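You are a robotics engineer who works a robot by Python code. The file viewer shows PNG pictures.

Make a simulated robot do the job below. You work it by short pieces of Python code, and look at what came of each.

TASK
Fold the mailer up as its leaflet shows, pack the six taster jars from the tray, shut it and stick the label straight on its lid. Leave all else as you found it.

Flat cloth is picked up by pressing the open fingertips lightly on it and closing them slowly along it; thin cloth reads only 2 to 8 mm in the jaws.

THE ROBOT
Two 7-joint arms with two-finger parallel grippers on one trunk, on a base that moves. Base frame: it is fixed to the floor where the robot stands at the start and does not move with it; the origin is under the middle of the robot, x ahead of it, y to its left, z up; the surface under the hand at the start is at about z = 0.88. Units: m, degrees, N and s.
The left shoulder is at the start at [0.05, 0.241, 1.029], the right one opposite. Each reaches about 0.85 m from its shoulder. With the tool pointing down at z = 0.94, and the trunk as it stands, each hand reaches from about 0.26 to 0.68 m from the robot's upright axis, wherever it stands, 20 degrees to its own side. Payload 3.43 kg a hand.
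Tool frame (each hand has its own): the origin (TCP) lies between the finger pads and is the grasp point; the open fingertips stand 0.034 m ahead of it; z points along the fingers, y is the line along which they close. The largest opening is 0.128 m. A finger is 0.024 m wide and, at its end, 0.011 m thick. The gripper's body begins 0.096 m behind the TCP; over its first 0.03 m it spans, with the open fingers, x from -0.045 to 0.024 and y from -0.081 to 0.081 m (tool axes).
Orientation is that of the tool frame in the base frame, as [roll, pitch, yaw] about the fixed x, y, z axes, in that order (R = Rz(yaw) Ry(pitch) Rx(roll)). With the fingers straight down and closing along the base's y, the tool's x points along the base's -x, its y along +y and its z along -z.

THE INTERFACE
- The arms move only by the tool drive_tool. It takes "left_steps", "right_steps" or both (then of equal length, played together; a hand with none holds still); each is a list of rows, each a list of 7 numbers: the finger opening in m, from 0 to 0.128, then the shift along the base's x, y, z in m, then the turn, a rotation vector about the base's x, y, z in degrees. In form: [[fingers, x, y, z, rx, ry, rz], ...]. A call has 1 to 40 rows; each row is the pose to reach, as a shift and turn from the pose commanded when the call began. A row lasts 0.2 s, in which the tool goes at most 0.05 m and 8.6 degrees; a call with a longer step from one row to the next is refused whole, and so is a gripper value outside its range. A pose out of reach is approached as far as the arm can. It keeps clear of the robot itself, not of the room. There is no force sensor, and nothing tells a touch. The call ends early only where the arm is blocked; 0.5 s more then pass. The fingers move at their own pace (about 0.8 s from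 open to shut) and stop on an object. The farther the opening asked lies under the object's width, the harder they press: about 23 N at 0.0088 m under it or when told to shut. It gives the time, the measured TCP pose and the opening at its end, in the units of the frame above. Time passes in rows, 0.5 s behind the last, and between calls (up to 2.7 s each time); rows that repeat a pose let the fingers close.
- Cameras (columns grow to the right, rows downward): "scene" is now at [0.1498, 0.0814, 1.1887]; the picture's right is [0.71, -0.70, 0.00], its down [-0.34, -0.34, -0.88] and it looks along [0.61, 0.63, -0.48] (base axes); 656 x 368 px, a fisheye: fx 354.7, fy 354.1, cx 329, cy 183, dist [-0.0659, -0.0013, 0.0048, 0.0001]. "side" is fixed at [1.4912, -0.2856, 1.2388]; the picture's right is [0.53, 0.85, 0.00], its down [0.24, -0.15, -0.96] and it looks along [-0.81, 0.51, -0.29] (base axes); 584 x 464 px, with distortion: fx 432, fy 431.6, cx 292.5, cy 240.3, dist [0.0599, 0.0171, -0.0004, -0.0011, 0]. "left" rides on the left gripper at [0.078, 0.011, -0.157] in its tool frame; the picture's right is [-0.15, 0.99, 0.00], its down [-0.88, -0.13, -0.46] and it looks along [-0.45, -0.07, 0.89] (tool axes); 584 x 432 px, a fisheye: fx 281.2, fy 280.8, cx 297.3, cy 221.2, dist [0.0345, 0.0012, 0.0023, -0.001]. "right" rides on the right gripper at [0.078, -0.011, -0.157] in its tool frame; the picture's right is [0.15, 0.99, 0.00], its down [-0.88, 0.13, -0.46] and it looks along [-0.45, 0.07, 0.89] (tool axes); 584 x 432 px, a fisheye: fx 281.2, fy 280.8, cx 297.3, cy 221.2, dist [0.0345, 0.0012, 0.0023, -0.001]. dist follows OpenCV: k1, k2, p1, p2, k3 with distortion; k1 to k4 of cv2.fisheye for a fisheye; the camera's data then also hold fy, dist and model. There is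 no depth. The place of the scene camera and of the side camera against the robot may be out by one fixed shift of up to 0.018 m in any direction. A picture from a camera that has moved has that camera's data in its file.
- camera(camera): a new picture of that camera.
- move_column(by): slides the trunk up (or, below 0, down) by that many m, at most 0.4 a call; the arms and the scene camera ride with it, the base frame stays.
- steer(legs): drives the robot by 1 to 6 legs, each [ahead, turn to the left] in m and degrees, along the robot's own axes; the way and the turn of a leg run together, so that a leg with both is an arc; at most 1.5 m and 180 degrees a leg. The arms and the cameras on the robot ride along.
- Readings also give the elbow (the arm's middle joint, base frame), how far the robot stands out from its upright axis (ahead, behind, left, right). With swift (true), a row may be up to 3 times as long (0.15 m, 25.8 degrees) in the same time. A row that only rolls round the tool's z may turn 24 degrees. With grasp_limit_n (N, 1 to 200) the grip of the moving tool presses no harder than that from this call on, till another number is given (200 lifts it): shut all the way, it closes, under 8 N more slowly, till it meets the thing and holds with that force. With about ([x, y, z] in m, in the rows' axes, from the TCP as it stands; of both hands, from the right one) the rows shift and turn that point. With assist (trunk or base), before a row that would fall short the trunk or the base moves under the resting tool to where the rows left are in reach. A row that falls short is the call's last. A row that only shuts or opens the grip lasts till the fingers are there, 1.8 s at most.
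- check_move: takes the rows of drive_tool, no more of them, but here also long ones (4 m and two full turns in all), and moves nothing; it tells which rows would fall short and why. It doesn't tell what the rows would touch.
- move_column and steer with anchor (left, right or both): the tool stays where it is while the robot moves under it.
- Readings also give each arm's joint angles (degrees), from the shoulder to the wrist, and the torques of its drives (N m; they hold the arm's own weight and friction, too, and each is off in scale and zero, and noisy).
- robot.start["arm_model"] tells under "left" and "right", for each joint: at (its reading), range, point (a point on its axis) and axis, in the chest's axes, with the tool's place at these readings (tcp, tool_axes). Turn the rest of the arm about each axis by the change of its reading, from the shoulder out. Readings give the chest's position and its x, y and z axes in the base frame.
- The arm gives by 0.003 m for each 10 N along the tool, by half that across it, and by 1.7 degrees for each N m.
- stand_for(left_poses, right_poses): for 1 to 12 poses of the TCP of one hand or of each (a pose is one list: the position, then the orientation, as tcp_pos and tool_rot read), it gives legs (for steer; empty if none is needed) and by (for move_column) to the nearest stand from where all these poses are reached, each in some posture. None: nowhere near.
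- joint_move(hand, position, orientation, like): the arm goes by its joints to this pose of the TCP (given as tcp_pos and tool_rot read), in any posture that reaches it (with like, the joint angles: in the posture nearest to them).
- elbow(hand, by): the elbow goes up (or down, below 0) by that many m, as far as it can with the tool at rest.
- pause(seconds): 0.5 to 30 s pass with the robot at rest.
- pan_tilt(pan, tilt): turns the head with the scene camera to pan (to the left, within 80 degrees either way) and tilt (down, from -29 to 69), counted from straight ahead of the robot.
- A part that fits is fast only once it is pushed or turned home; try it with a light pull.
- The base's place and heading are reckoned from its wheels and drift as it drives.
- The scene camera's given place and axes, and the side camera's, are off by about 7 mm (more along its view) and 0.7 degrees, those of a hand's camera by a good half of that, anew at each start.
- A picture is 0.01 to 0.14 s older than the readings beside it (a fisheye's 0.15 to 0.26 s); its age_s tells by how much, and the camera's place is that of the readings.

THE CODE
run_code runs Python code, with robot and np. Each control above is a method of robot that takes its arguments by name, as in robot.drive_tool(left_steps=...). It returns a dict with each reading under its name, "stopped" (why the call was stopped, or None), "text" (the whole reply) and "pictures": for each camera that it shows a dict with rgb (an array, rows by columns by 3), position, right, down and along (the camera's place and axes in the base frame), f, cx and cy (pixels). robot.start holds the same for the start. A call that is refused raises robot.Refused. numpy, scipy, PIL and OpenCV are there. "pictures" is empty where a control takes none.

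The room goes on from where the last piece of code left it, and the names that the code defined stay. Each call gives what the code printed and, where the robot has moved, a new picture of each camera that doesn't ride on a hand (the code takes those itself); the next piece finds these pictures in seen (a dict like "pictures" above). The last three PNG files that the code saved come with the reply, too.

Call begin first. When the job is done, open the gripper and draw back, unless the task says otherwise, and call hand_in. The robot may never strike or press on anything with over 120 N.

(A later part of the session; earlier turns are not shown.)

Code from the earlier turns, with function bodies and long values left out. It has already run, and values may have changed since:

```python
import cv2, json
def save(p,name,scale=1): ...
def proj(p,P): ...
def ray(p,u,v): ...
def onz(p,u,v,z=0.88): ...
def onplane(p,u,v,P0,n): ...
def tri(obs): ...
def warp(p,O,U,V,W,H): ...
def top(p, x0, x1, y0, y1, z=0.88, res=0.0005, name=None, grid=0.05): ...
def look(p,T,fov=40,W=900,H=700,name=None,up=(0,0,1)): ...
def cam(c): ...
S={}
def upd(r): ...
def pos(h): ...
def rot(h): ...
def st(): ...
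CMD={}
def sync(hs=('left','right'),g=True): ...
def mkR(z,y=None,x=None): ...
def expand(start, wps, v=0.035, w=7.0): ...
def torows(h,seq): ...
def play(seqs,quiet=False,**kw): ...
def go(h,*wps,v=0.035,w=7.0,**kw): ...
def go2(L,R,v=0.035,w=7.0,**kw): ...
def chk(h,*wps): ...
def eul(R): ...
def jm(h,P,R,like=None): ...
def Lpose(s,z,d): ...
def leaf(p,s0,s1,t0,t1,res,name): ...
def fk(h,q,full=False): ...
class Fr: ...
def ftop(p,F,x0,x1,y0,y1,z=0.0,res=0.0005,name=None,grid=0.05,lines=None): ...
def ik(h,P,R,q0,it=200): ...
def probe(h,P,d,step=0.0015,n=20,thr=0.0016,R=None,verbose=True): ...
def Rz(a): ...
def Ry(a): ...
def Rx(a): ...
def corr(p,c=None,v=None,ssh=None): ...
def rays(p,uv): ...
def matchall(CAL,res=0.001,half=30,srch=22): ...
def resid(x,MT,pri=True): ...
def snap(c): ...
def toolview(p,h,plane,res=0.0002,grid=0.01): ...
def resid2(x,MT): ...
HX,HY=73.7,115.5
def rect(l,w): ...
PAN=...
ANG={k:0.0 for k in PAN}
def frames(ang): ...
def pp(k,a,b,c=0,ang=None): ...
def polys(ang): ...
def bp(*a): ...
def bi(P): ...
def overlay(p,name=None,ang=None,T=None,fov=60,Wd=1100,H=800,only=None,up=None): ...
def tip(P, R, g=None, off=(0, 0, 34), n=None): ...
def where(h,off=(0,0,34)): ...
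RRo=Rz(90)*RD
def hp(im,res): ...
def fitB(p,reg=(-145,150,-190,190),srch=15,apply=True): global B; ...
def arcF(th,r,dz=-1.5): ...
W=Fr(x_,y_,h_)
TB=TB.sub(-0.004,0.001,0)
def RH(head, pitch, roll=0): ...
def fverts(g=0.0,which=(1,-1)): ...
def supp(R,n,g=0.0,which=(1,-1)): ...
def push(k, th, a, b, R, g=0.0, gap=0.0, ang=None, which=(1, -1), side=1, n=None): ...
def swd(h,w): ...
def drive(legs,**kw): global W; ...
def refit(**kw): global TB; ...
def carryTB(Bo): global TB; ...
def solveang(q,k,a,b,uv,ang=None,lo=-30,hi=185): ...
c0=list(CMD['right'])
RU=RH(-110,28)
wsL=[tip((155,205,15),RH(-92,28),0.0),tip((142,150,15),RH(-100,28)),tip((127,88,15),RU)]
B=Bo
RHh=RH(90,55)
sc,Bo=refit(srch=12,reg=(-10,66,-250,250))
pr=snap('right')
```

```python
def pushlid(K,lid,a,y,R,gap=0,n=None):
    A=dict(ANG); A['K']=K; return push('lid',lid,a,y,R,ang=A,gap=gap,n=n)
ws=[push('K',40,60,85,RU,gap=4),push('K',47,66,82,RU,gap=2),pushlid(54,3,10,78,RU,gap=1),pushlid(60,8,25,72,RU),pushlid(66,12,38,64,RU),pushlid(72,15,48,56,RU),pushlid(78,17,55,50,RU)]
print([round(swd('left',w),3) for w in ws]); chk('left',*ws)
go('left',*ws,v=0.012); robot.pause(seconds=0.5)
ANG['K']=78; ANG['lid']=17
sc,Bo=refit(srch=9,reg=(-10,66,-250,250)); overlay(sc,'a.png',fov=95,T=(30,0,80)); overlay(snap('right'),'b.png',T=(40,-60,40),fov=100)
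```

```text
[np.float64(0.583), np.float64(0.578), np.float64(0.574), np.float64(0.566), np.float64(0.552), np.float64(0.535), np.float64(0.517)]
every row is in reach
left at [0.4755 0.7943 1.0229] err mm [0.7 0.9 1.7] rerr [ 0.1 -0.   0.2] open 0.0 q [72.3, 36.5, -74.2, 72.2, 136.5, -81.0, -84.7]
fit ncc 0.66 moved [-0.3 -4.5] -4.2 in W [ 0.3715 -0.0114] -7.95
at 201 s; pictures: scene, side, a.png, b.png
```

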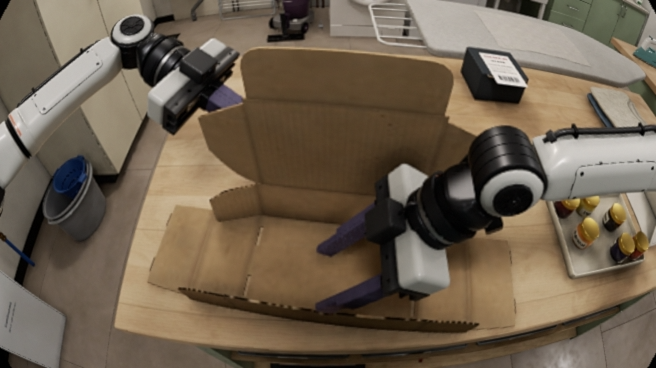

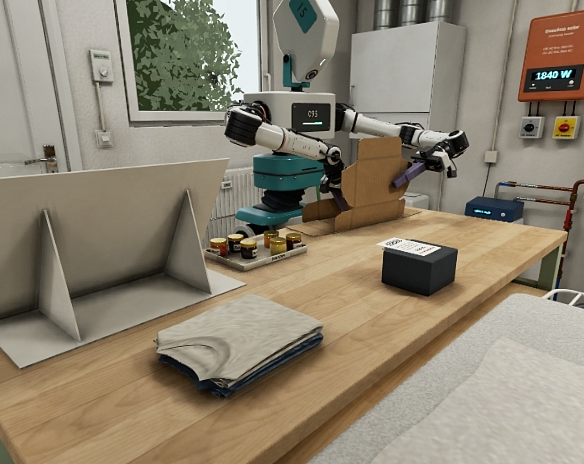

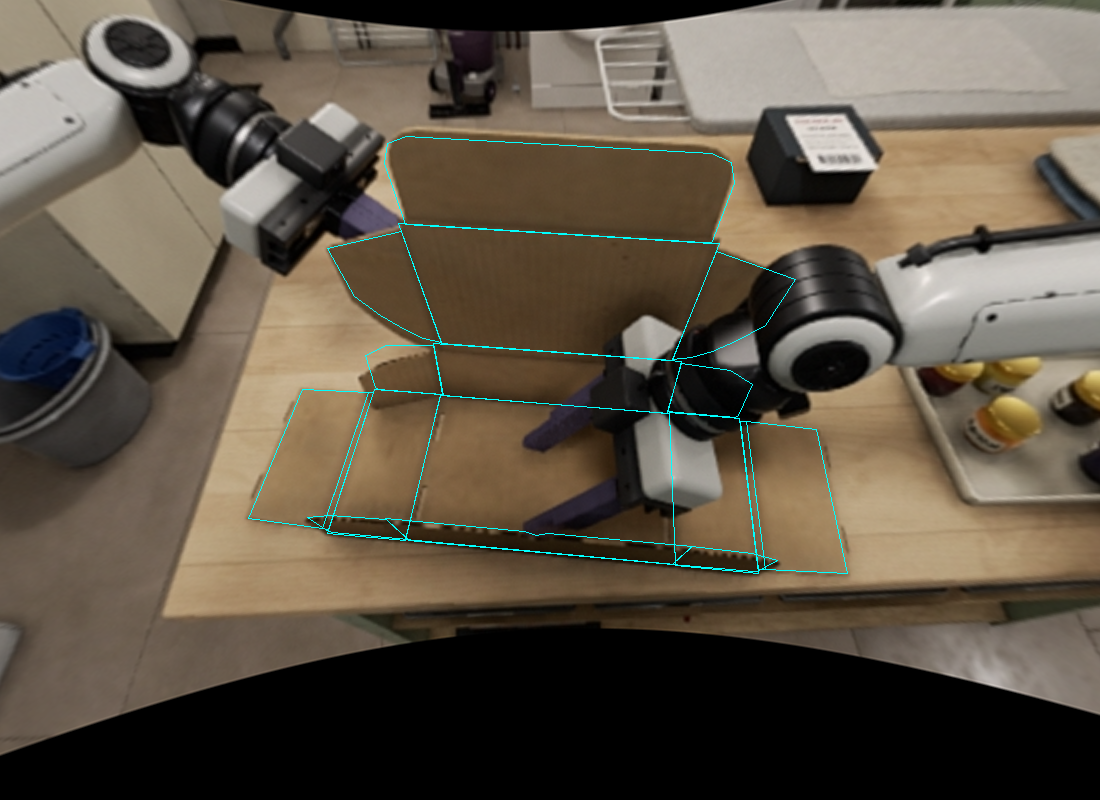

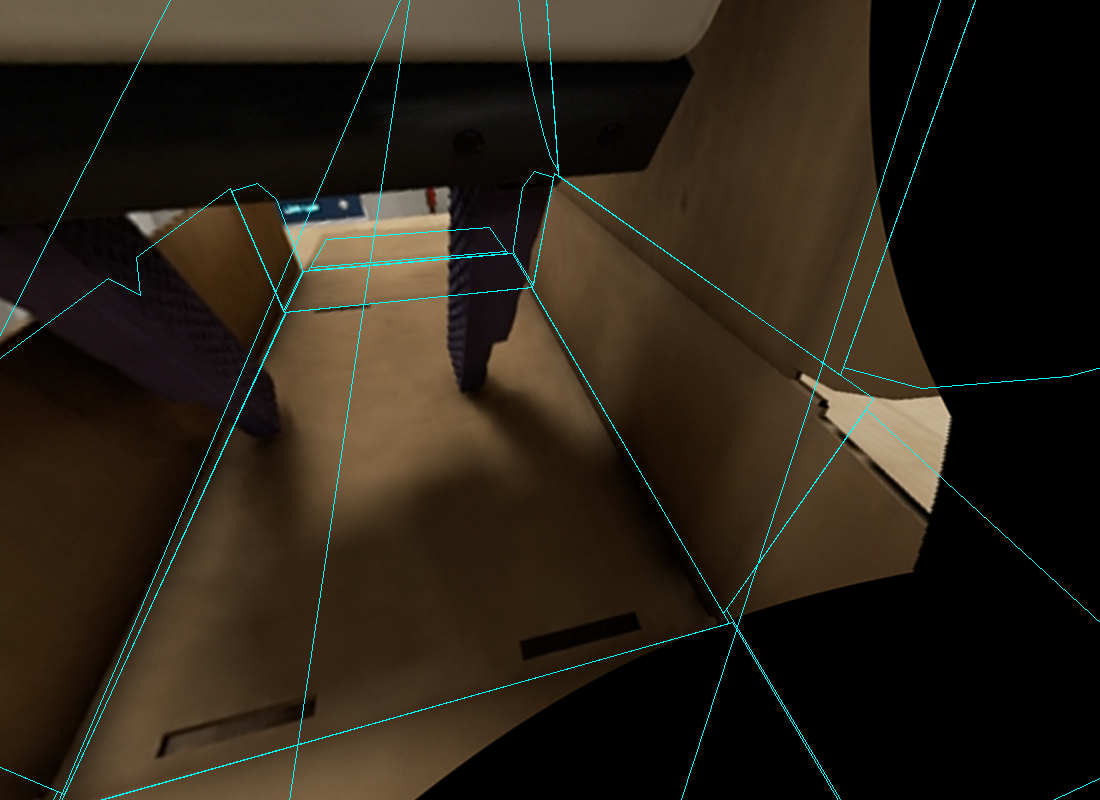

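```python
Bk=B; B=Bo
go('left',pushlid(70,8,50,52,RU),pushlid(60,0,40,55,RU),pushlid(47,0,20,60,RU),pushlid(38,0,10,60,RU),v=0.015); B=Bk
RH2=RH(90,32)
go('right',tip((-15,-10,15),RHh,0.07,(12,0,34)),tip((-15,-60,30),RH(90,45),0.06,(12,0,34)),tip((-22,-88,20),RH2,0.06,(12,0,34)))
ANG['K']=42; ANG['lid']=0; ANG['KL']=20
sc,Bo=refit(srch=9,reg=(-10,66,-250,250)); overlay(sc,'a.png',fov=95,T=(30,0,80))
```

```text
left at [0.5247 0.8128 0.9339] err mm [ 0.2 -0.6  1.2] rerr [-0.3  0.1  0.2] open 0.0 q [69.2, 21.4, -75.9, 39.6, 134.6, -90.1, -102.3]
right at [0.3802 0.5786 0.9286] err mm [ 0.6 -1.1 -0.6] rerr [ 0.1  0.  -0.2] open 0.0601 q [68.7, 75.2, -102.0, 126.8, 125.3, -24.3, -72.0]
fit ncc 0.76 moved [-2.7 -2. ] 0.01 in W [ 0.3685 -0.013 ] -7.93
at 206 s; pictures: scene, side, a.png
```

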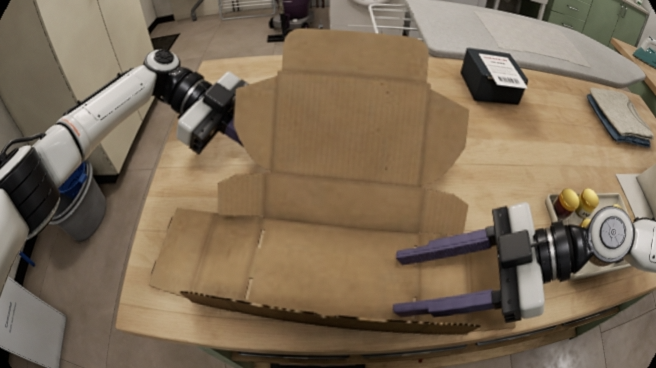

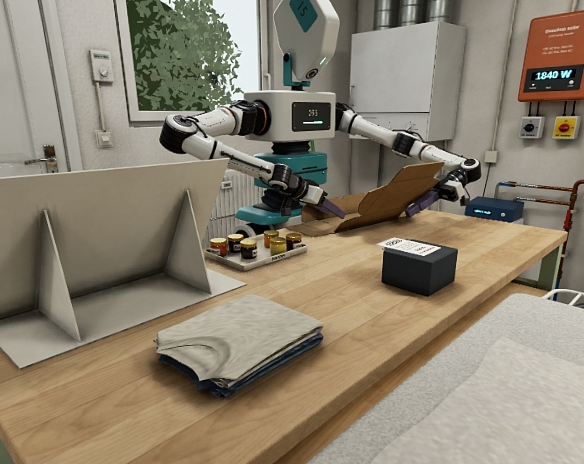

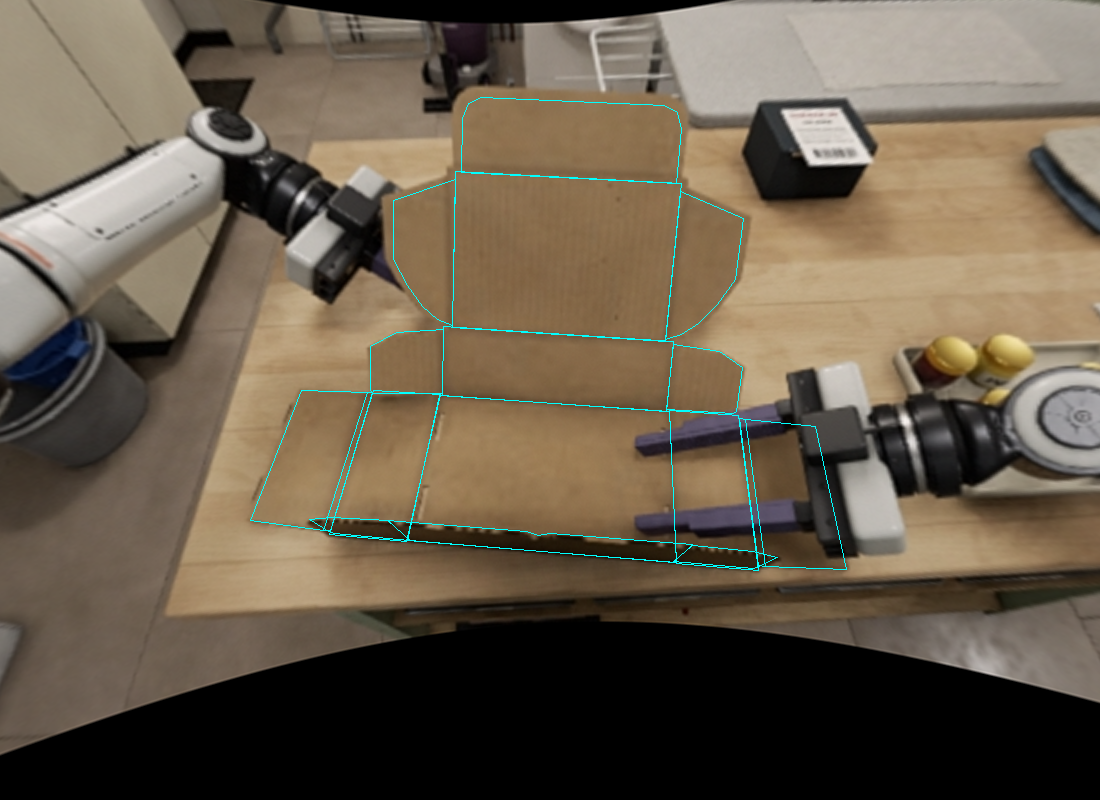

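```python
def RU_(K): 
    t=np.clip((K-42)/50,0,1); return RH(-103-7*t,12+16*t)
ws=[pushlid(42,3,20,60,RH(-105,22),gap=22),pushlid(42,3,58,42,RU_(42),gap=10)]
wp=[pushlid(K,min(15,3+(K-42)*0.35),58,42,RU_(K)) for K in range(44,121,4)]
print([round(swd('left',w),3) for w in ws+wp[::5]]); chk('left',*ws,*wp[::3])
go2(ws,[tip((-22,-88,8),RH2,0.06,(12,0,34)),tip((-22,-88,-6.5),RH2,0.06,(12,0,34),n=4)],v=0.02)
go('left',*wp,v=0.015); robot.pause(seconds=0.5)
ANG['K']=120; ANG['lid']=15
qs=overlay(snap('scene'),'a.png',fov=95,T=(30,0,80)); qr=overlay(snap('right'),'b.png',T=(10,-60,40),fov=100); ql=overlay(snap('left'),'c.png',T=(10,110,40),fov=100)
```

```text
[np.float64(0.617), np.float64(0.632), np.float64(0.618), np.float64(0.569), np.float64(0.517), np.float64(0.476)]
left hand would fall short: row 1, 2, 3 (row 1: the arm is stretched; short by 0.006 m and 1.0 degrees; another posture of the arm reaches the last pose; with assist the robot looks for a place from which the rows are in reach)
left at [0.5438 0.8024 0.9297] err mm [-24.1  15.5 -27.3] rerr [11.  -1.6 -2.1] open 0.0 q [70.7, 4.6, -70.8, 6.0, 131.4, -101.8, -115.2]
right at [0.3771 0.5765 0.9116] err mm [-0.1 -0.9  8.9] rerr [0.2 0.1 0. ] open 0.0601 q [65.3, 74.4, -101.7, 125.1, 126.9, -23.3, -76.4]
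left at [0.3703 0.7781 0.9802] err mm [-23.9  16.6 -27.3] rerr [10.8 -2.2 -2.1] open 0.0 q [68.8, 47.8, -77.2, 100.0, 124.8, -73.7, -76.6]
at 212 s; pictures: scene, side, a.png, b.png, c.png
```

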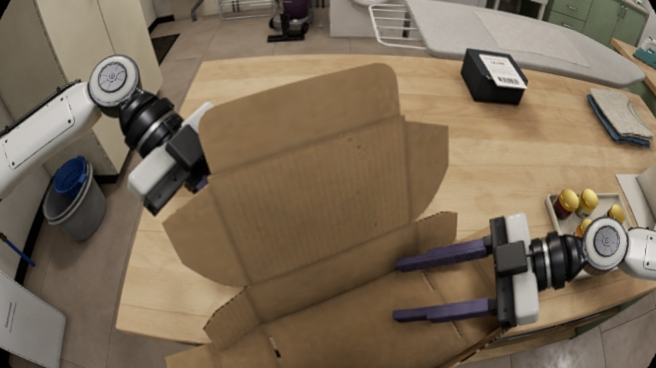

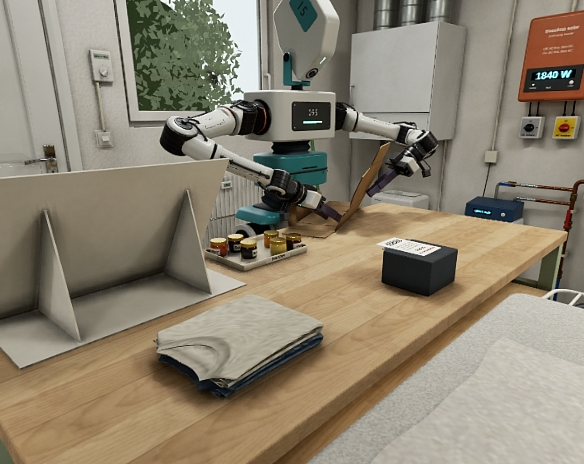

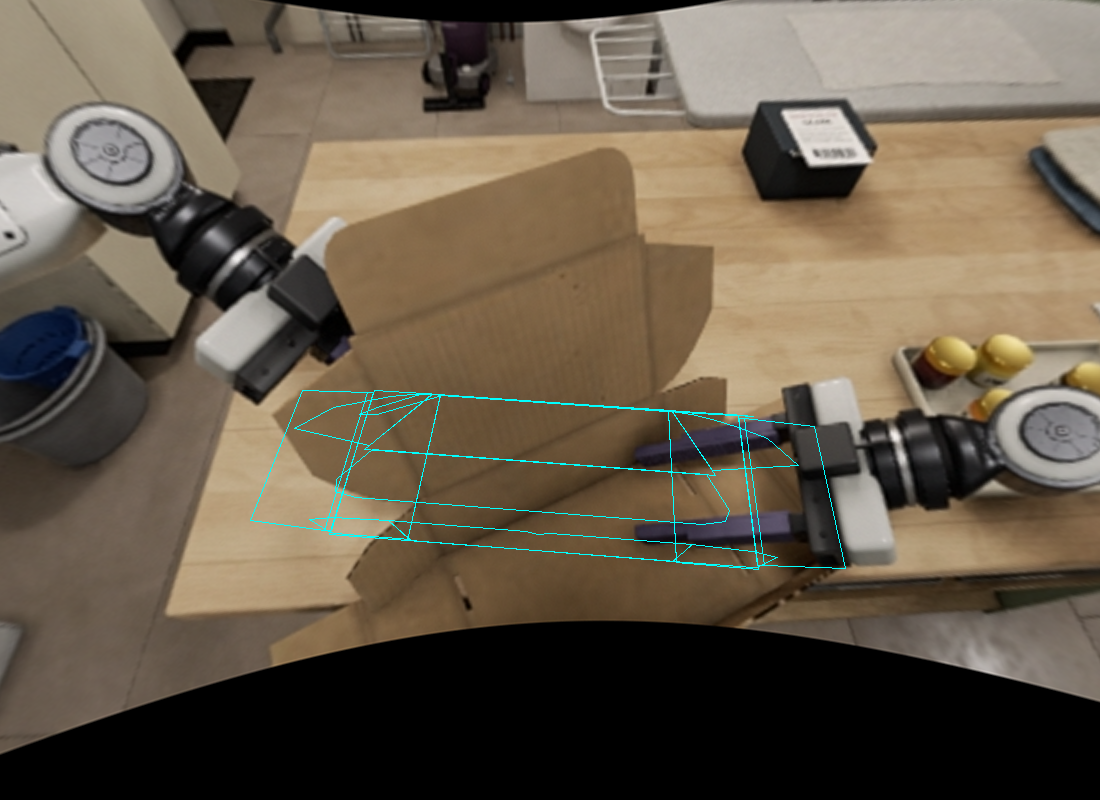

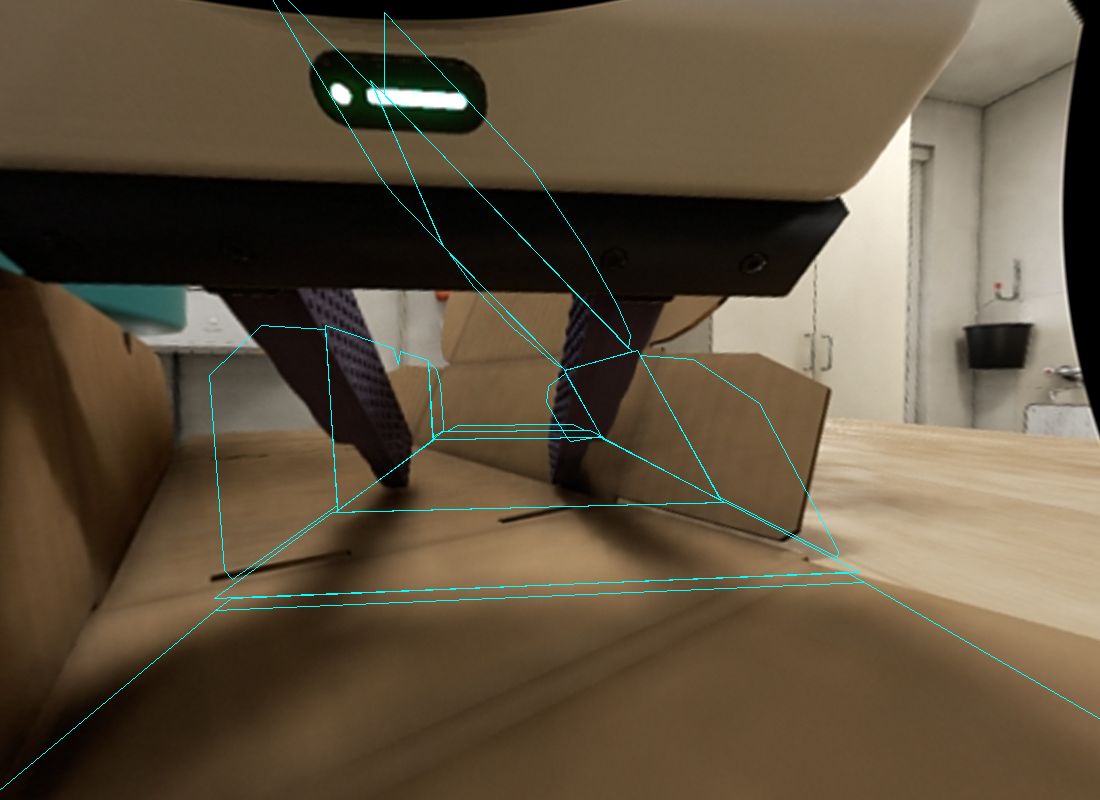

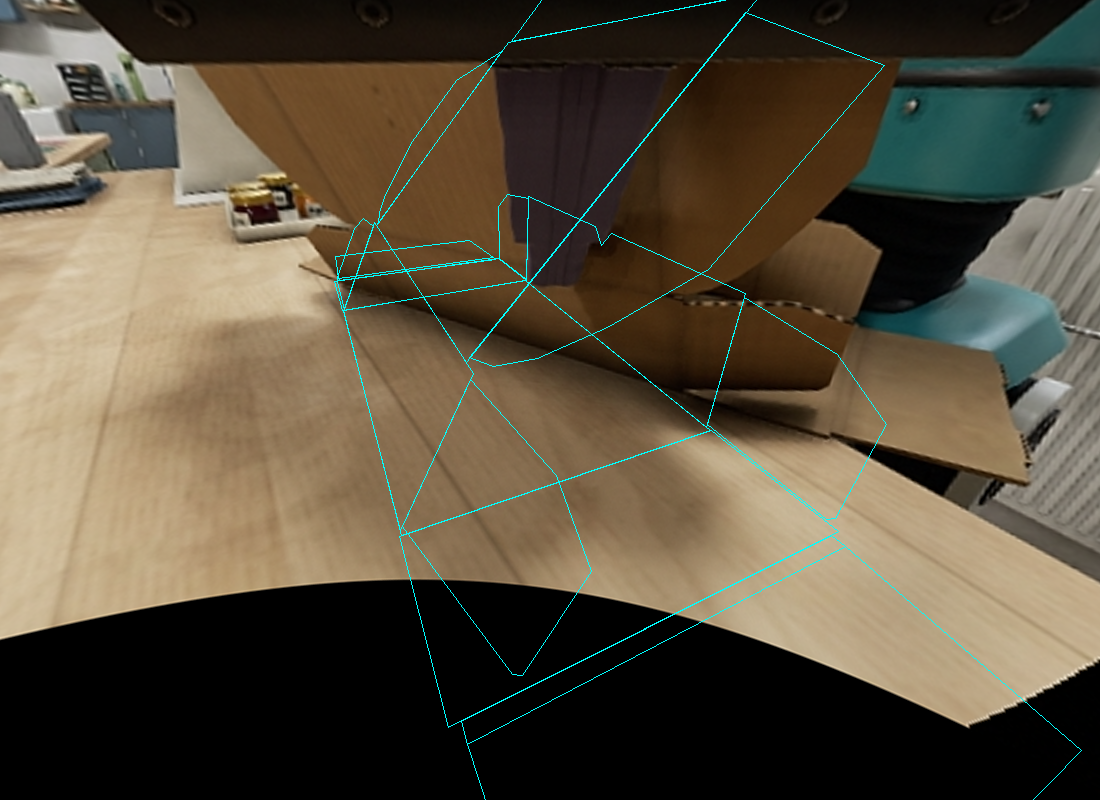

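```python
print(S['text'][:300]); upd(robot.pause(seconds=0.5)); sync(['left'],g=False)
_play=play
class Short(Exception): pass
def play(seqs,quiet=False,check=True,tol=0.015,**kw):
    n=max(len(s) for s in seqs.values()); seqs={h:s+[s[-1]]*(n-len(s)) for h,s in seqs.items()}
    if check:
        idx=sorted(set(list(range(0,n,max(1,int(np.ceil(n/38)))))+[n-1]))
        try:
            r=robot.check_move(**{h+'_steps':torows(h,[s[i] for i in idx]) for h,s in seqs.items()})
            if 'every row is in reach' not in r['text']: raise Short('check: '+r['text'])
        except robot.Refused as e: print('check refused',e)
    ok=_play(seqs,quiet=quiet,**kw)
    bad=[h for h in seqs if np.linalg.norm(pos(h)-seqs[h][-1][0])>tol or (rot(h)*seqs[h][-1][1].inv()).magnitude()>np.radians(6)]
    if not ok or bad or 'short' in S['text']:
        if bad or 'short' in S['text']: sync(seqs.keys() if not bad else bad,g=False)
        raise Short('move ended short: '+' | '.join(l for l in S['text'].split('\n') if 'short' in l or 'block' in l or 'stop' in l)+str(bad))
    return ok
sc=snap('scene'); ftop(sc,TB,-0.15,0.35,-0.65,0.0,res=0.0006,name='a.png')
print(TB.inv(pos('right')+rot('right').apply([0.012,0.035,0.034])),TB.inv(pos('right')+rot('right').apply([0.012,-0.035,0.034])),TB.inv(pos('left')+rot('left').apply([0,0,0.034])),TB.inv(W.p(0,0,0)))
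```

```text
clock: 211.1
left_tcp_pos: [0.3703, 0.7781, 0.9802]
left_tool_rot: [-179.2, 51.0, 75.5]
left_opening: 0.0
left_joint angles: [68.8, 47.8, -77.2, 100.0, 124.8, -73.7, -76.6]
left_joint torques: [11.38, 0.79, 5.75, 1.82, 0.69, -0.29, 0.11]
left_elbow: [0.1632, 1.1143, 1.1375]
right_tcp_pos: [0.3764, 0
[ 0.0414 -0.3947  0.0047] [ 0.1108 -0.4035  0.0047] [ 0.1041 -0.247   0.0776] [-0.2585 -0.3046  0.    ]
at 212 s; pictures: scene, side, a.png
```

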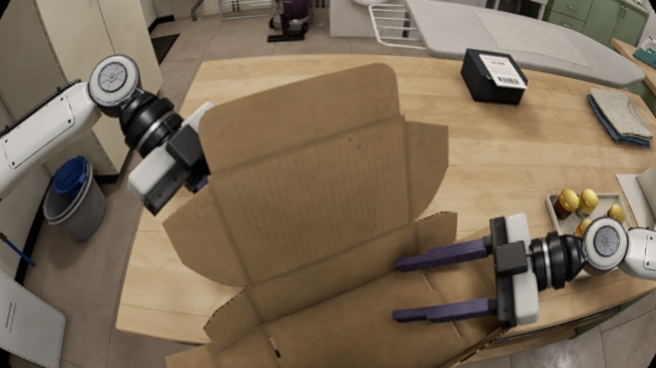

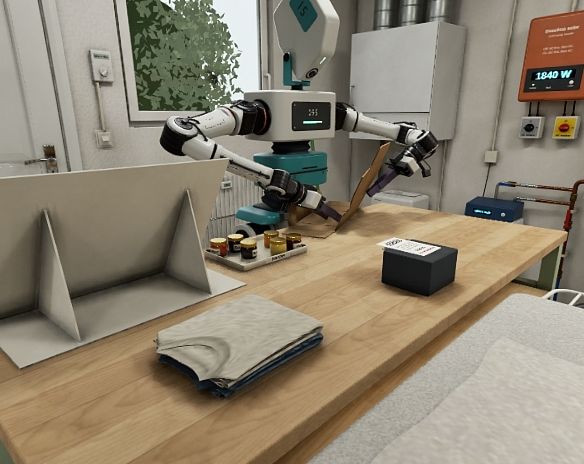

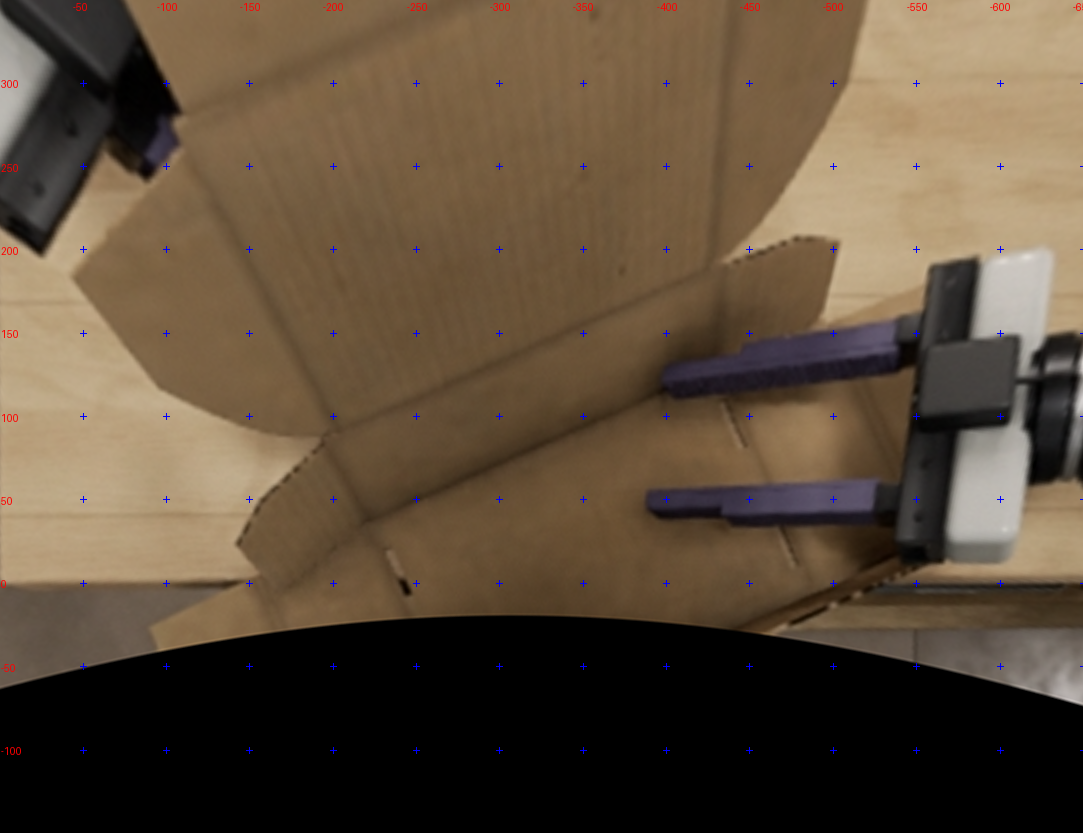

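```python
B=TB.sub(0.013,-0.350,23.7); print(where('left'))
P0=pos('left'); 
go('left',(P0+B.v(0.03,0.005,-0.025),None,None),(P0+B.v(0.06,0.02,-0.035),Rz(0)*CMD['left'][1],None),v=0.012)
P0=pos('right')
go('right',(P0+[0,0,0.004],None,None,2),(None,None,0.02),(P0+W.v(0.012,0,0.015),None,0.02,2),(P0+W.v(0.0,-0.03,0.11),None,0.02),v=0.02)
robot.pause(seconds=0.5); ANG['K']=45
overlay(snap('scene'),'a.png',fov=95,T=(60,0,60))
```

```text
[124.8612  57.6874  77.6052]
left at [0.4049 0.8318 0.9461] err mm [-0.5  0.9  1.1] rerr [ 0.   0.1 -0.2] open 0.0 q [66.2, 45.3, -76.1, 84.3, 125.3, -81.1, -88.5]
right at [0.3855 0.5462 1.0339] err mm [ 1.1 -1.  10.6] rerr [ 0.  -0.1 -0. ] open 0.02 q [77.8, 87.2, -90.0, 133.5, 130.3, -40.4, -62.1]
at 218 s; pictures: scene, side, a.png
```

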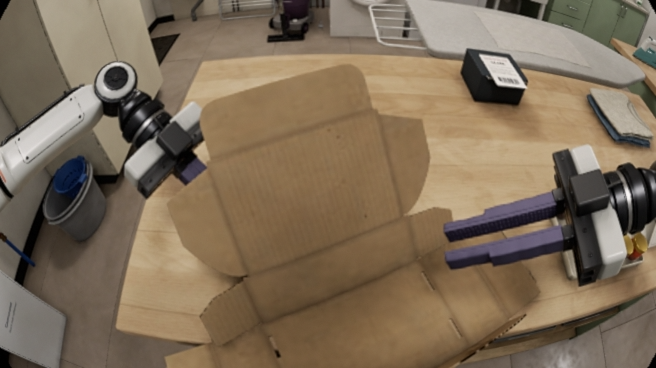

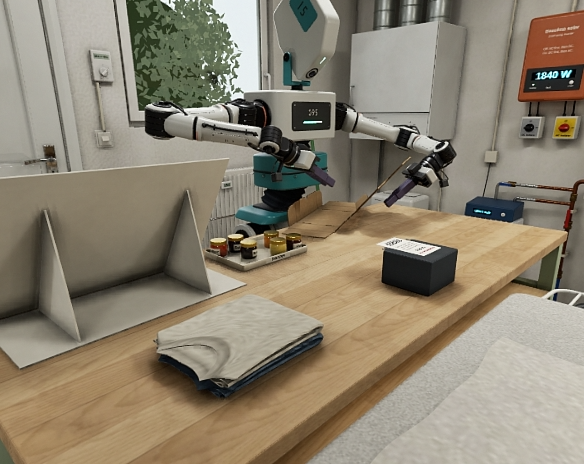

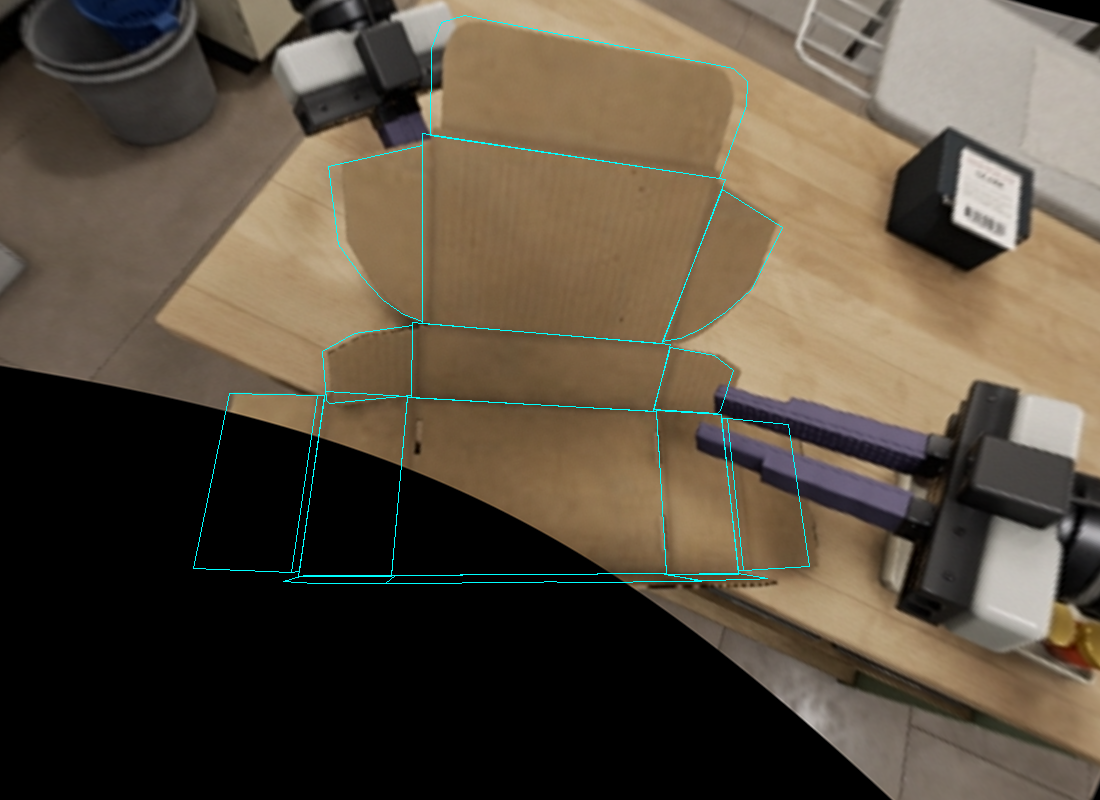

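```python
print(S['text'][-400:]); sync(g=False)
def play(seqs,quiet=False,check=True,tol=0.02,**kw):
    n=max(len(s) for s in seqs.values()); seqs={h:s+[s[-1]]*(n-len(s)) for h,s in seqs.items()}
    if check:
        idx=sorted(set(list(range(0,n,max(1,int(np.ceil(n/38)))))+[n-1]))
        try:
            r=robot.check_move(**{h+'_steps':torows(h,[s[i] for i in idx]) for h,s in seqs.items()})
            if 'every row is in reach' not in r['text']: raise Short('check: '+r['text'])
        except robot.Refused as e: print('check refused',e)
    ok=_play(seqs,quiet=quiet,**kw)
    extra=[l for l in S['text'].split('\n') if l.split(':')[0] not in S]
    if extra: print('REPLY',extra)
    bad=[h for h in seqs if np.linalg.norm(pos(h)-seqs[h][-1][0])>tol or (rot(h)*seqs[h][-1][1].inv()).magnitude()>np.radians(6)]
    if not ok or bad or 'short' in S['text']:
        sync(seqs.keys(),g=False); raise Short('move ended short '+str(bad))
    return ok
P0=pos('left')
go('left',(P0+B.v(0.0,0.14,0.02),None,None),(W.p(0.33,0.33,0.16),W.R(RH(-90,60)),None))
go('right',(W.p(0.36,-0.22,0.2),W.R(RRo),0.04))
drive([[-0.15,0]])
robot.pause(seconds=0.5); sc=snap('scene'); fitB(sc,srch=9,reg=(-10,66,-250,250)); overlay(sc,'a.png',fov=85,T=(40,0,60)); print(TB.inv(B.p(0,0,0)),B.yaw-TB.yaw)
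```

```text
, 0.52, -0.21]
right_elbow: [0.2515, 0.0978, 1.2068]
right joints allow a turn about the tool's z of: [230.0, -110.0]
trunk travel left (down, up): [-0.384, 0.017]
robot x, y, heading: [0.0263, 0.6075, 14.9]
stands out: [0.566, 0.28, 0.516, 0.612]
chest position: [0.0297, 0.6073, 1.2138]
chest axes: [[0.9676, 0.2527, -0.0001], [-0.2527, 0.9676, 0.0], [0.0001, 0.0, 1.0]]
head pan, tilt: [0.0, 52.0]
left at [0.2589 1.0103 1.0402] err mm [-1.3 -1.  -0.8] rerr [-0. -0.  0.] open 0.0 q [70.5, 95.8, -65.5, 118.8, 121.7, -81.5, -67.3]
right at [0.4298 0.4865 1.0823] err mm [-0.8 -1.   1.3] rerr [ 0.1 -0.1 -0.1] open 0.0405 q [108.5, 55.9, -88.7, 123.2, 107.9, -97.9, -21.5]
base [-0.1179, 0.5688, 14.7] None
fit ncc 0.72 moved [-2.1 -3.5] 0.56 in W [ 0.4197 -0.0506] 23.84
[ 0.0125 -0.354   0.    ] 24.25730857082079
at 225 s; pictures: scene, side, a.png
```

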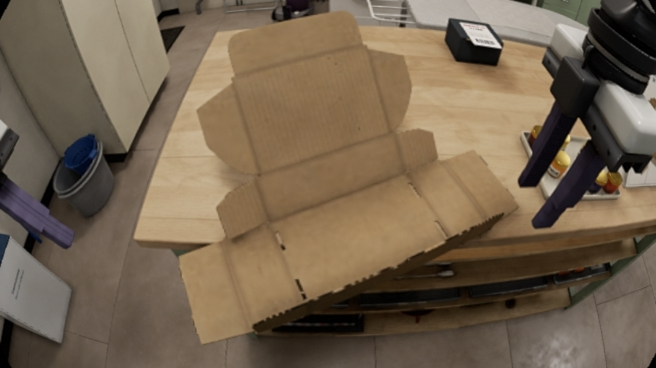

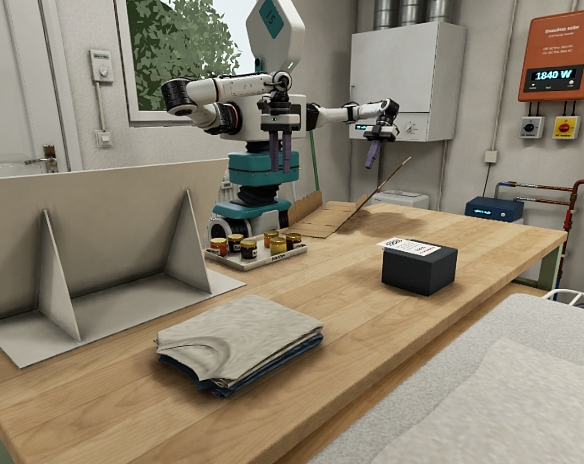

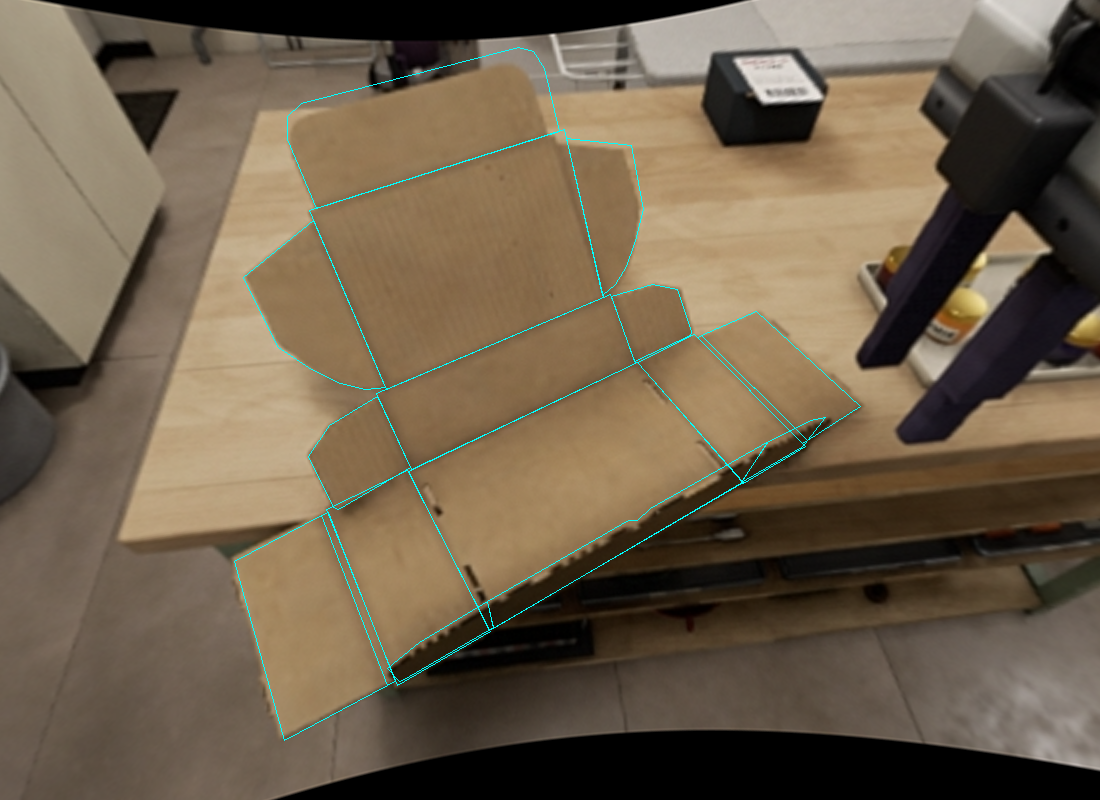

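```python
ANG['F']=84
go('right',tip((-77,-30,130),RRo,0.045),tip((-77,0,90),RRo,0.045),tip((-77,0,20),RRo,0.045))
go('right',(None,None,0.0))
go('right',tip((-77,0,26),RRo,0.0,n=2))
B=TB.sub(0.125,-0.297,0)
go('right',tip((-77,0,26),RRo,0.0),tip((-77,0,20),RRo,0.0,n=2),v=0.012,w=3)
go('right',(None,None,0.04)); go('right',tip((-77,0,100),RRo,0.04),tip((-50,-190,140),RRo,0.06),quiet=True)
sc,Bo=refit(srch=12,reg=(-10,66,-250,250))
drive([[0.16,0]]); sc,Bo=refit(srch=9,reg=(-10,66,-250,250)); carryTB(Bo)
ANG['K']=45; ANG['lid']=8; overlay(sc,'a.png',fov=95,T=(40,0,60)); print(TB.inv(B.p(0,0,0)),B.yaw-TB.yaw,TB.inv(W.p(0,0,0)))
overlay(snap('left'),'b.png',fov=90,T=(60,60,60))
```

```text
right at [0.2407 0.5797 0.9341] err mm [ 0.   1.3 -0.9] rerr [-0.1 -0.1  0.1] open 0.0451 q [92.8, 29.7, -99.9, 119.7, 87.9, -81.5, -24.0]
right at [0.2405 0.5797 0.9341] err mm [-0.2  1.3 -0.9] rerr [-0.1 -0.1  0.1] open 0.0026 q [92.8, 29.7, -99.9, 119.7, 87.9, -81.5, -23.9]
right at [0.2399 0.5785 0.9401] err mm [-0.8  0.1 -0.9] rerr [-0.1 -0.1  0.1] open 0.0026 q [93.4, 29.8, -99.3, 119.8, 88.8, -82.1, -24.0]
right at [0.3213 0.6908 0.9332] err mm [ 0.   0.4 -1.8] rerr [-0.1  0.1 -0.1] open 0.0026 q [90.1, 9.9, -97.4, 84.6, 90.9, -82.8, -14.7]
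right at [0.3213 0.6908 0.9332] err mm [ 0.   0.4 -1.8] rerr [-0.1  0.1 -0.1] open 0.0397 q [90.1, 9.9, -97.4, 84.6, 90.9, -82.8, -14.7]
fit ncc 0.87 moved [-1.2  0.6] -0.08 in W [0.5314 0.0062] -0.49
base [0.0389, 0.6065, 15.2] None
fit ncc 0.90 moved [ 3.4 -0.1] 0.05 in W [0.3737 0.0062] -0.95
[ 0.1238 -0.2964  0.    ] -0.0752964961384901 [-0.2497 -0.3083  0.    ]
at 239 s; pictures: scene, side, a.png, b.png
```

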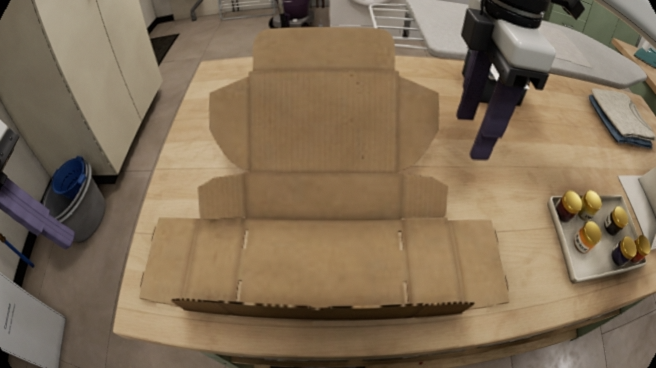

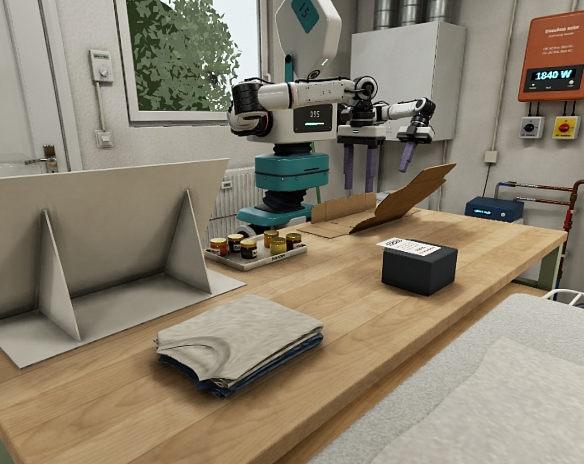

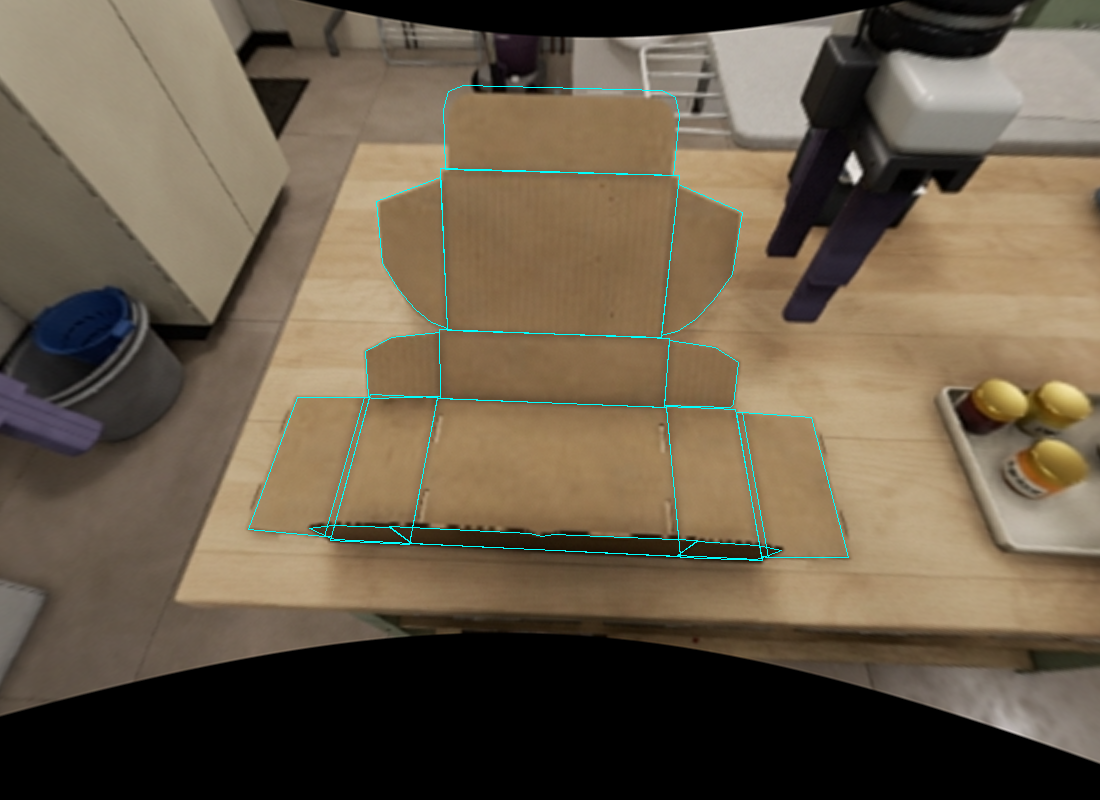

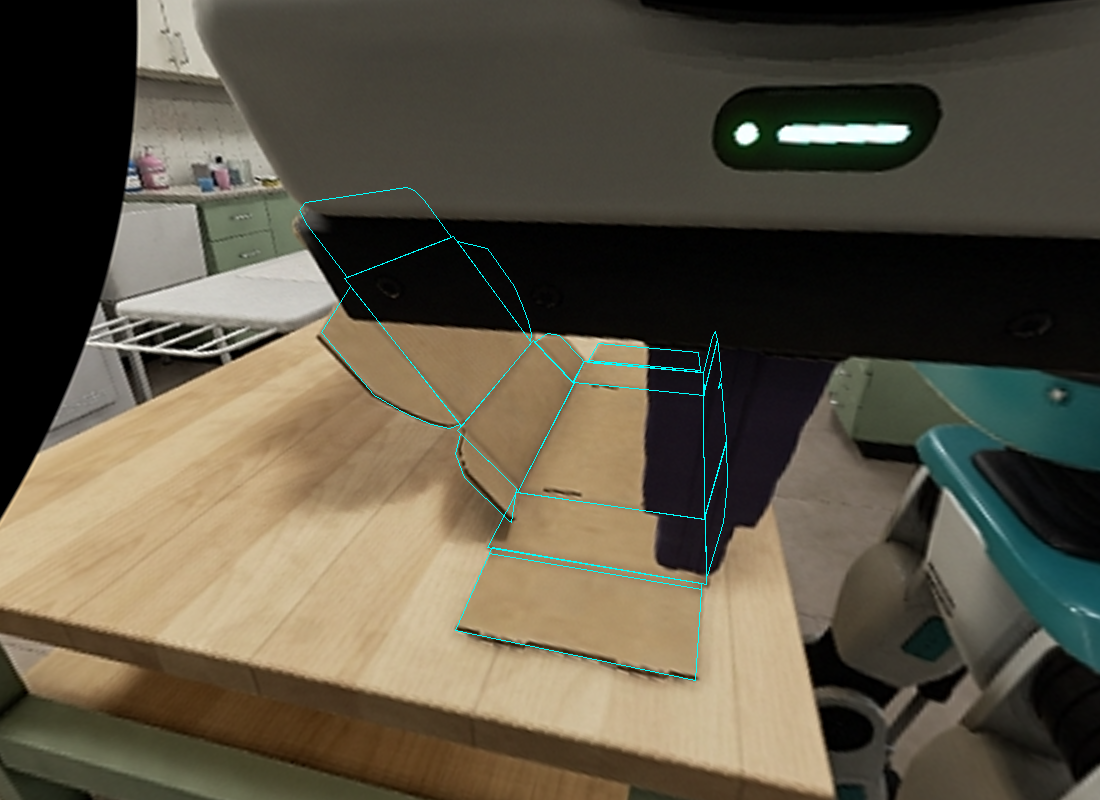

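```python
from matplotlib.path import Path as MPath
```

```text
Traceback (most recent call last):
  File "code44", line 2, in <module>
    from matplotlib.path import Path as MPath
ModuleNotFoundError: No module named 'matplotlib'
at 239 s; pictures: none, as the robot has not moved
```

```python
def hboxes(h,g):
    a=g*500; cy=11 if h=='left' else -11; L={}
    for s,nm in((1,'+'),(-1,'-')):
        L['tip'+nm]=((-12,12),sorted((s*a,s*(a+11))),(-9,34)); L['fin'+nm]=((-12,12),sorted((s*a,s*(a+15.5))),(-96,-9))
    L['rail']=((-24,24),(-81,81),(-126,-96)); L['body']=((-26,26),(-75,75),(-160,-126)); L['blk']=((-45,-24),(-24,24),(-165,-110))
    L['wr']=((-42,42),(-42,42),(-215,-160)); L['wj']=((-48,48),(-48,48),(-285,-215)); L['cam']=((42,115),(cy-22,cy+22),(-200,-160)); L['cam2']=((62,100),(cy-22,cy+22),(-165,-145))
    return {k:np.array(v,float) for k,v in L.items()}
PS={}
def psamp(poly):
    poly=np.array(poly,np.float32); pts=[]
    for a,b in zip(poly,np.roll(poly,-1,0)):
        n=max(1,int(np.linalg.norm(b-a)/3)); pts+=[a+(b-a)*i/n for i in range(n)]
    for x in np.arange(poly[:,0].min(),poly[:,0].max(),5):
        for y in np.arange(poly[:,1].min(),poly[:,1].max(),5):
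            if cv2.pointPolygonTest(poly.reshape(-1,1,2),(float(x),float(y)),False)>0: pts.append((x,y))
    return np.c_[np.array(pts),np.zeros(len(pts))]
for k,v in PAN.items(): PS[k]=psamp(v[3])
PS['base']=psamp([(-HX,-HY),(HX,-HY),(HX,HY),(-HX,HY)])
def sdbox(P,b):
    c=b.mean(1); e=(b[:,1]-b[:,0])/2; d=np.abs(P-c)-e
    return np.linalg.norm(np.maximum(d,0),axis=1)+np.minimum(d.max(1),0)
def bsamp(b,st=12):
    g=np.meshgrid(*[np.linspace(lo,hi,max(2,int((hi-lo)/st)+1)) for lo,hi in b]); return np.stack([a.ravel() for a in g],1)
EXTRA={}
def clear(h,w,ang=None,g=None,other=None,thr=6,show=True,tag='',skip=()):
    g=(w[2] if w[2] is not None else CMD[h][2]) if g is None else g
    P=bi(w[0]); R=B.Rz.inv()*w[1]; T=frames(ang or ANG); bx=hboxes(h,g); out=[]
    objs={k:T[k][0]+T[k][1].apply(PS[k]) for k in PS if k not in skip}
    for k,v in EXTRA.items(): objs[k]=bi(v)
    if other is not None:
        h2='left' if h=='right' else 'right'; g2=other[2] if other[2] is not None else CMD[h2][2]
        objs['HAND']=bi(other[0])+(B.Rz.inv()*other[1]).apply(np.vstack([bsamp(b) for b in hboxes(h2,g2).values()]))
    for k,X in objs.items():
        Xl=R.inv().apply(X-P); ds={n:sdbox(Xl,b).min()-1 for n,b in bx.items()}
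        for grp in(('tip+','tip-'),('fin+','fin-'),('rail','body','blk','wr','wj','cam','cam2')):
            n=min(grp,key=ds.get)
            if ds[n]<thr+(8 if k=='HAND' else 0): out.append('%s/%s %.0f'%(k,n,ds[n]))
    for n,b in bx.items():
        if n[:3] in('tip',): continue
        z=(P+R.apply(bsamp(b,1000)))[:,2].min()
        if z<thr: out.append('table/%s %.0f'%(n,z))
    if show: print(tag,'sw %.2f'%swd(h,w),', '.join(out))
    return out
def A_(**kw):
    A=dict(ANG); A.update(kw); return A
def solid(F,x0,x1,y0,y1,z1):
    return np.array([F.p(v/1000) for v in bsamp(np.array([(x0,x1),(y0,y1),(0,z1)],float),15)])
def setextra():
    EXTRA['tray']=solid(TB,62,240,-935,-685,20); EXTRA['jars']=solid(TB,70,235,-925,-700,62); EXTRA['labelbox']=solid(TB,470,600,-750,-612,85)
setextra()
ANG.update(K=45,lid=7,T=-5,KL=20,F=84)
RH2=RH(90,30); wR=tip((-22,-80,2),RH2,0.06,(12,0,34))
def RK(K):
    t=np.clip((K-45)/45,0,1); return RH(-108-4*t,14+20*t)
for K in(45,60,75,90,105,120,130):
    lid=min(19,7+(K-45)*0.4); w=pushlid(K,lid,45,10,RK(K)); w=(w[0],w[1],0.0)
    clear('left',w,A_(K=K,lid=lid),other=wR,tag='L%d'%K); clear('right',wR,A_(K=K,lid=lid),tag='   R',skip=('base',))
```

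```text
L45 sw 0.60 lid/tip- 0, lid/fin- 1, DL/fin- 5, DL/rail -16
   R sw 0.35 
L60 sw 0.56 lid/tip- 0, lid/fin- 4, DL/rail -16
   R sw 0.35 
L75 sw 0.52 lid/tip- -1, DL/rail -15
   R sw 0.35 
L90 sw 0.48 lid/tip- -1, DL/rail -1
   R sw 0.35 
L105 sw 0.45 lid/tip- -0
   R sw 0.35 
L120 sw 0.43 lid/tip- -1
   R sw 0.35 
L130 sw 0.42 lid/tip- -0
   R sw 0.35 DR/fin- 1
at 239 s; pictures: none, as the robot has not moved
```

```python
def mind(h,w,ang,g=0.0,keys=None,parts=None):
    P=bi(w[0]); R=B.Rz.inv()*w[1]; T=frames(ang); bx=hboxes(h,g)
    X=np.vstack([T[k][0]+T[k][1].apply(PS[k]) for k in (keys or PS)]); Xl=R.inv().apply(X-P)
    d=min(sdbox(Xl,b).min()-1 for n,b in bx.items() if n[:3]!='tip')
    z=min((P+R.apply(bsamp(b,1000)))[:,2].min() for n,b in bx.items() if n[:3]!='tip')
    return min(d,z)
for K,a in((45,30),(60,40),(75,45),(90,45)):
    lid=min(19,7+(K-45)*0.4); res=[]
    for hd in(-105,-110,-115,-120):
        for pt in(10,18,26,34):
            for rl in(-60,-40,-20,0,20,40):
                w=pushlid(K,lid,a,10,RH(hd,pt,rl)); d=mind('left',w,A_(K=K,lid=lid),keys=['DL','lid','T','KL','L','Li'])
                res.append((min(d,4)-max(0,swd('left',w)-0.585)*1000-abs(rl)*0.02,hd,pt,rl,round(d),round(swd('left',w),3)))
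    print(K,[r[1:] for r in sorted(res,reverse=True)[:5]])
```

```text
45 [(-105, 10, 40, -10, np.float64(0.589)), (-105, 18, -20, -15, np.float64(0.575)), (-105, 34, 0, -16, np.float64(0.551)), (-105, 18, 40, -15, np.float64(0.574)), (-105, 18, 0, -16, np.float64(0.577))]
60 [(-110, 10, 40, 3, np.float64(0.583)), (-115, 18, 40, 3, np.float64(0.588)), (-120, 34, 40, -1, np.float64(0.578)), (-120, 26, 40, 4, np.float64(0.592)), (-105, 10, 40, -5, np.float64(0.563))]
75 [(-115, 10, 40, 9, np.float64(0.566)), (-120, 34, 40, 12, np.float64(0.544)), (-120, 34, -40, 8, np.float64(0.543)), (-120, 26, 40, 13, np.float64(0.558)), (-120, 26, -40, 6, np.float64(0.557))]
90 [(-115, 34, 0, 4, np.float64(0.492)), (-120, 34, 0, 15, np.float64(0.509)), (-120, 26, 0, 13, np.float64(0.523)), (-120, 18, 0, 10, np.float64(0.538)), (-120, 10, 0, 9, np.float64(0.553))]
at 239 s; pictures: none, as the robot has not moved
```

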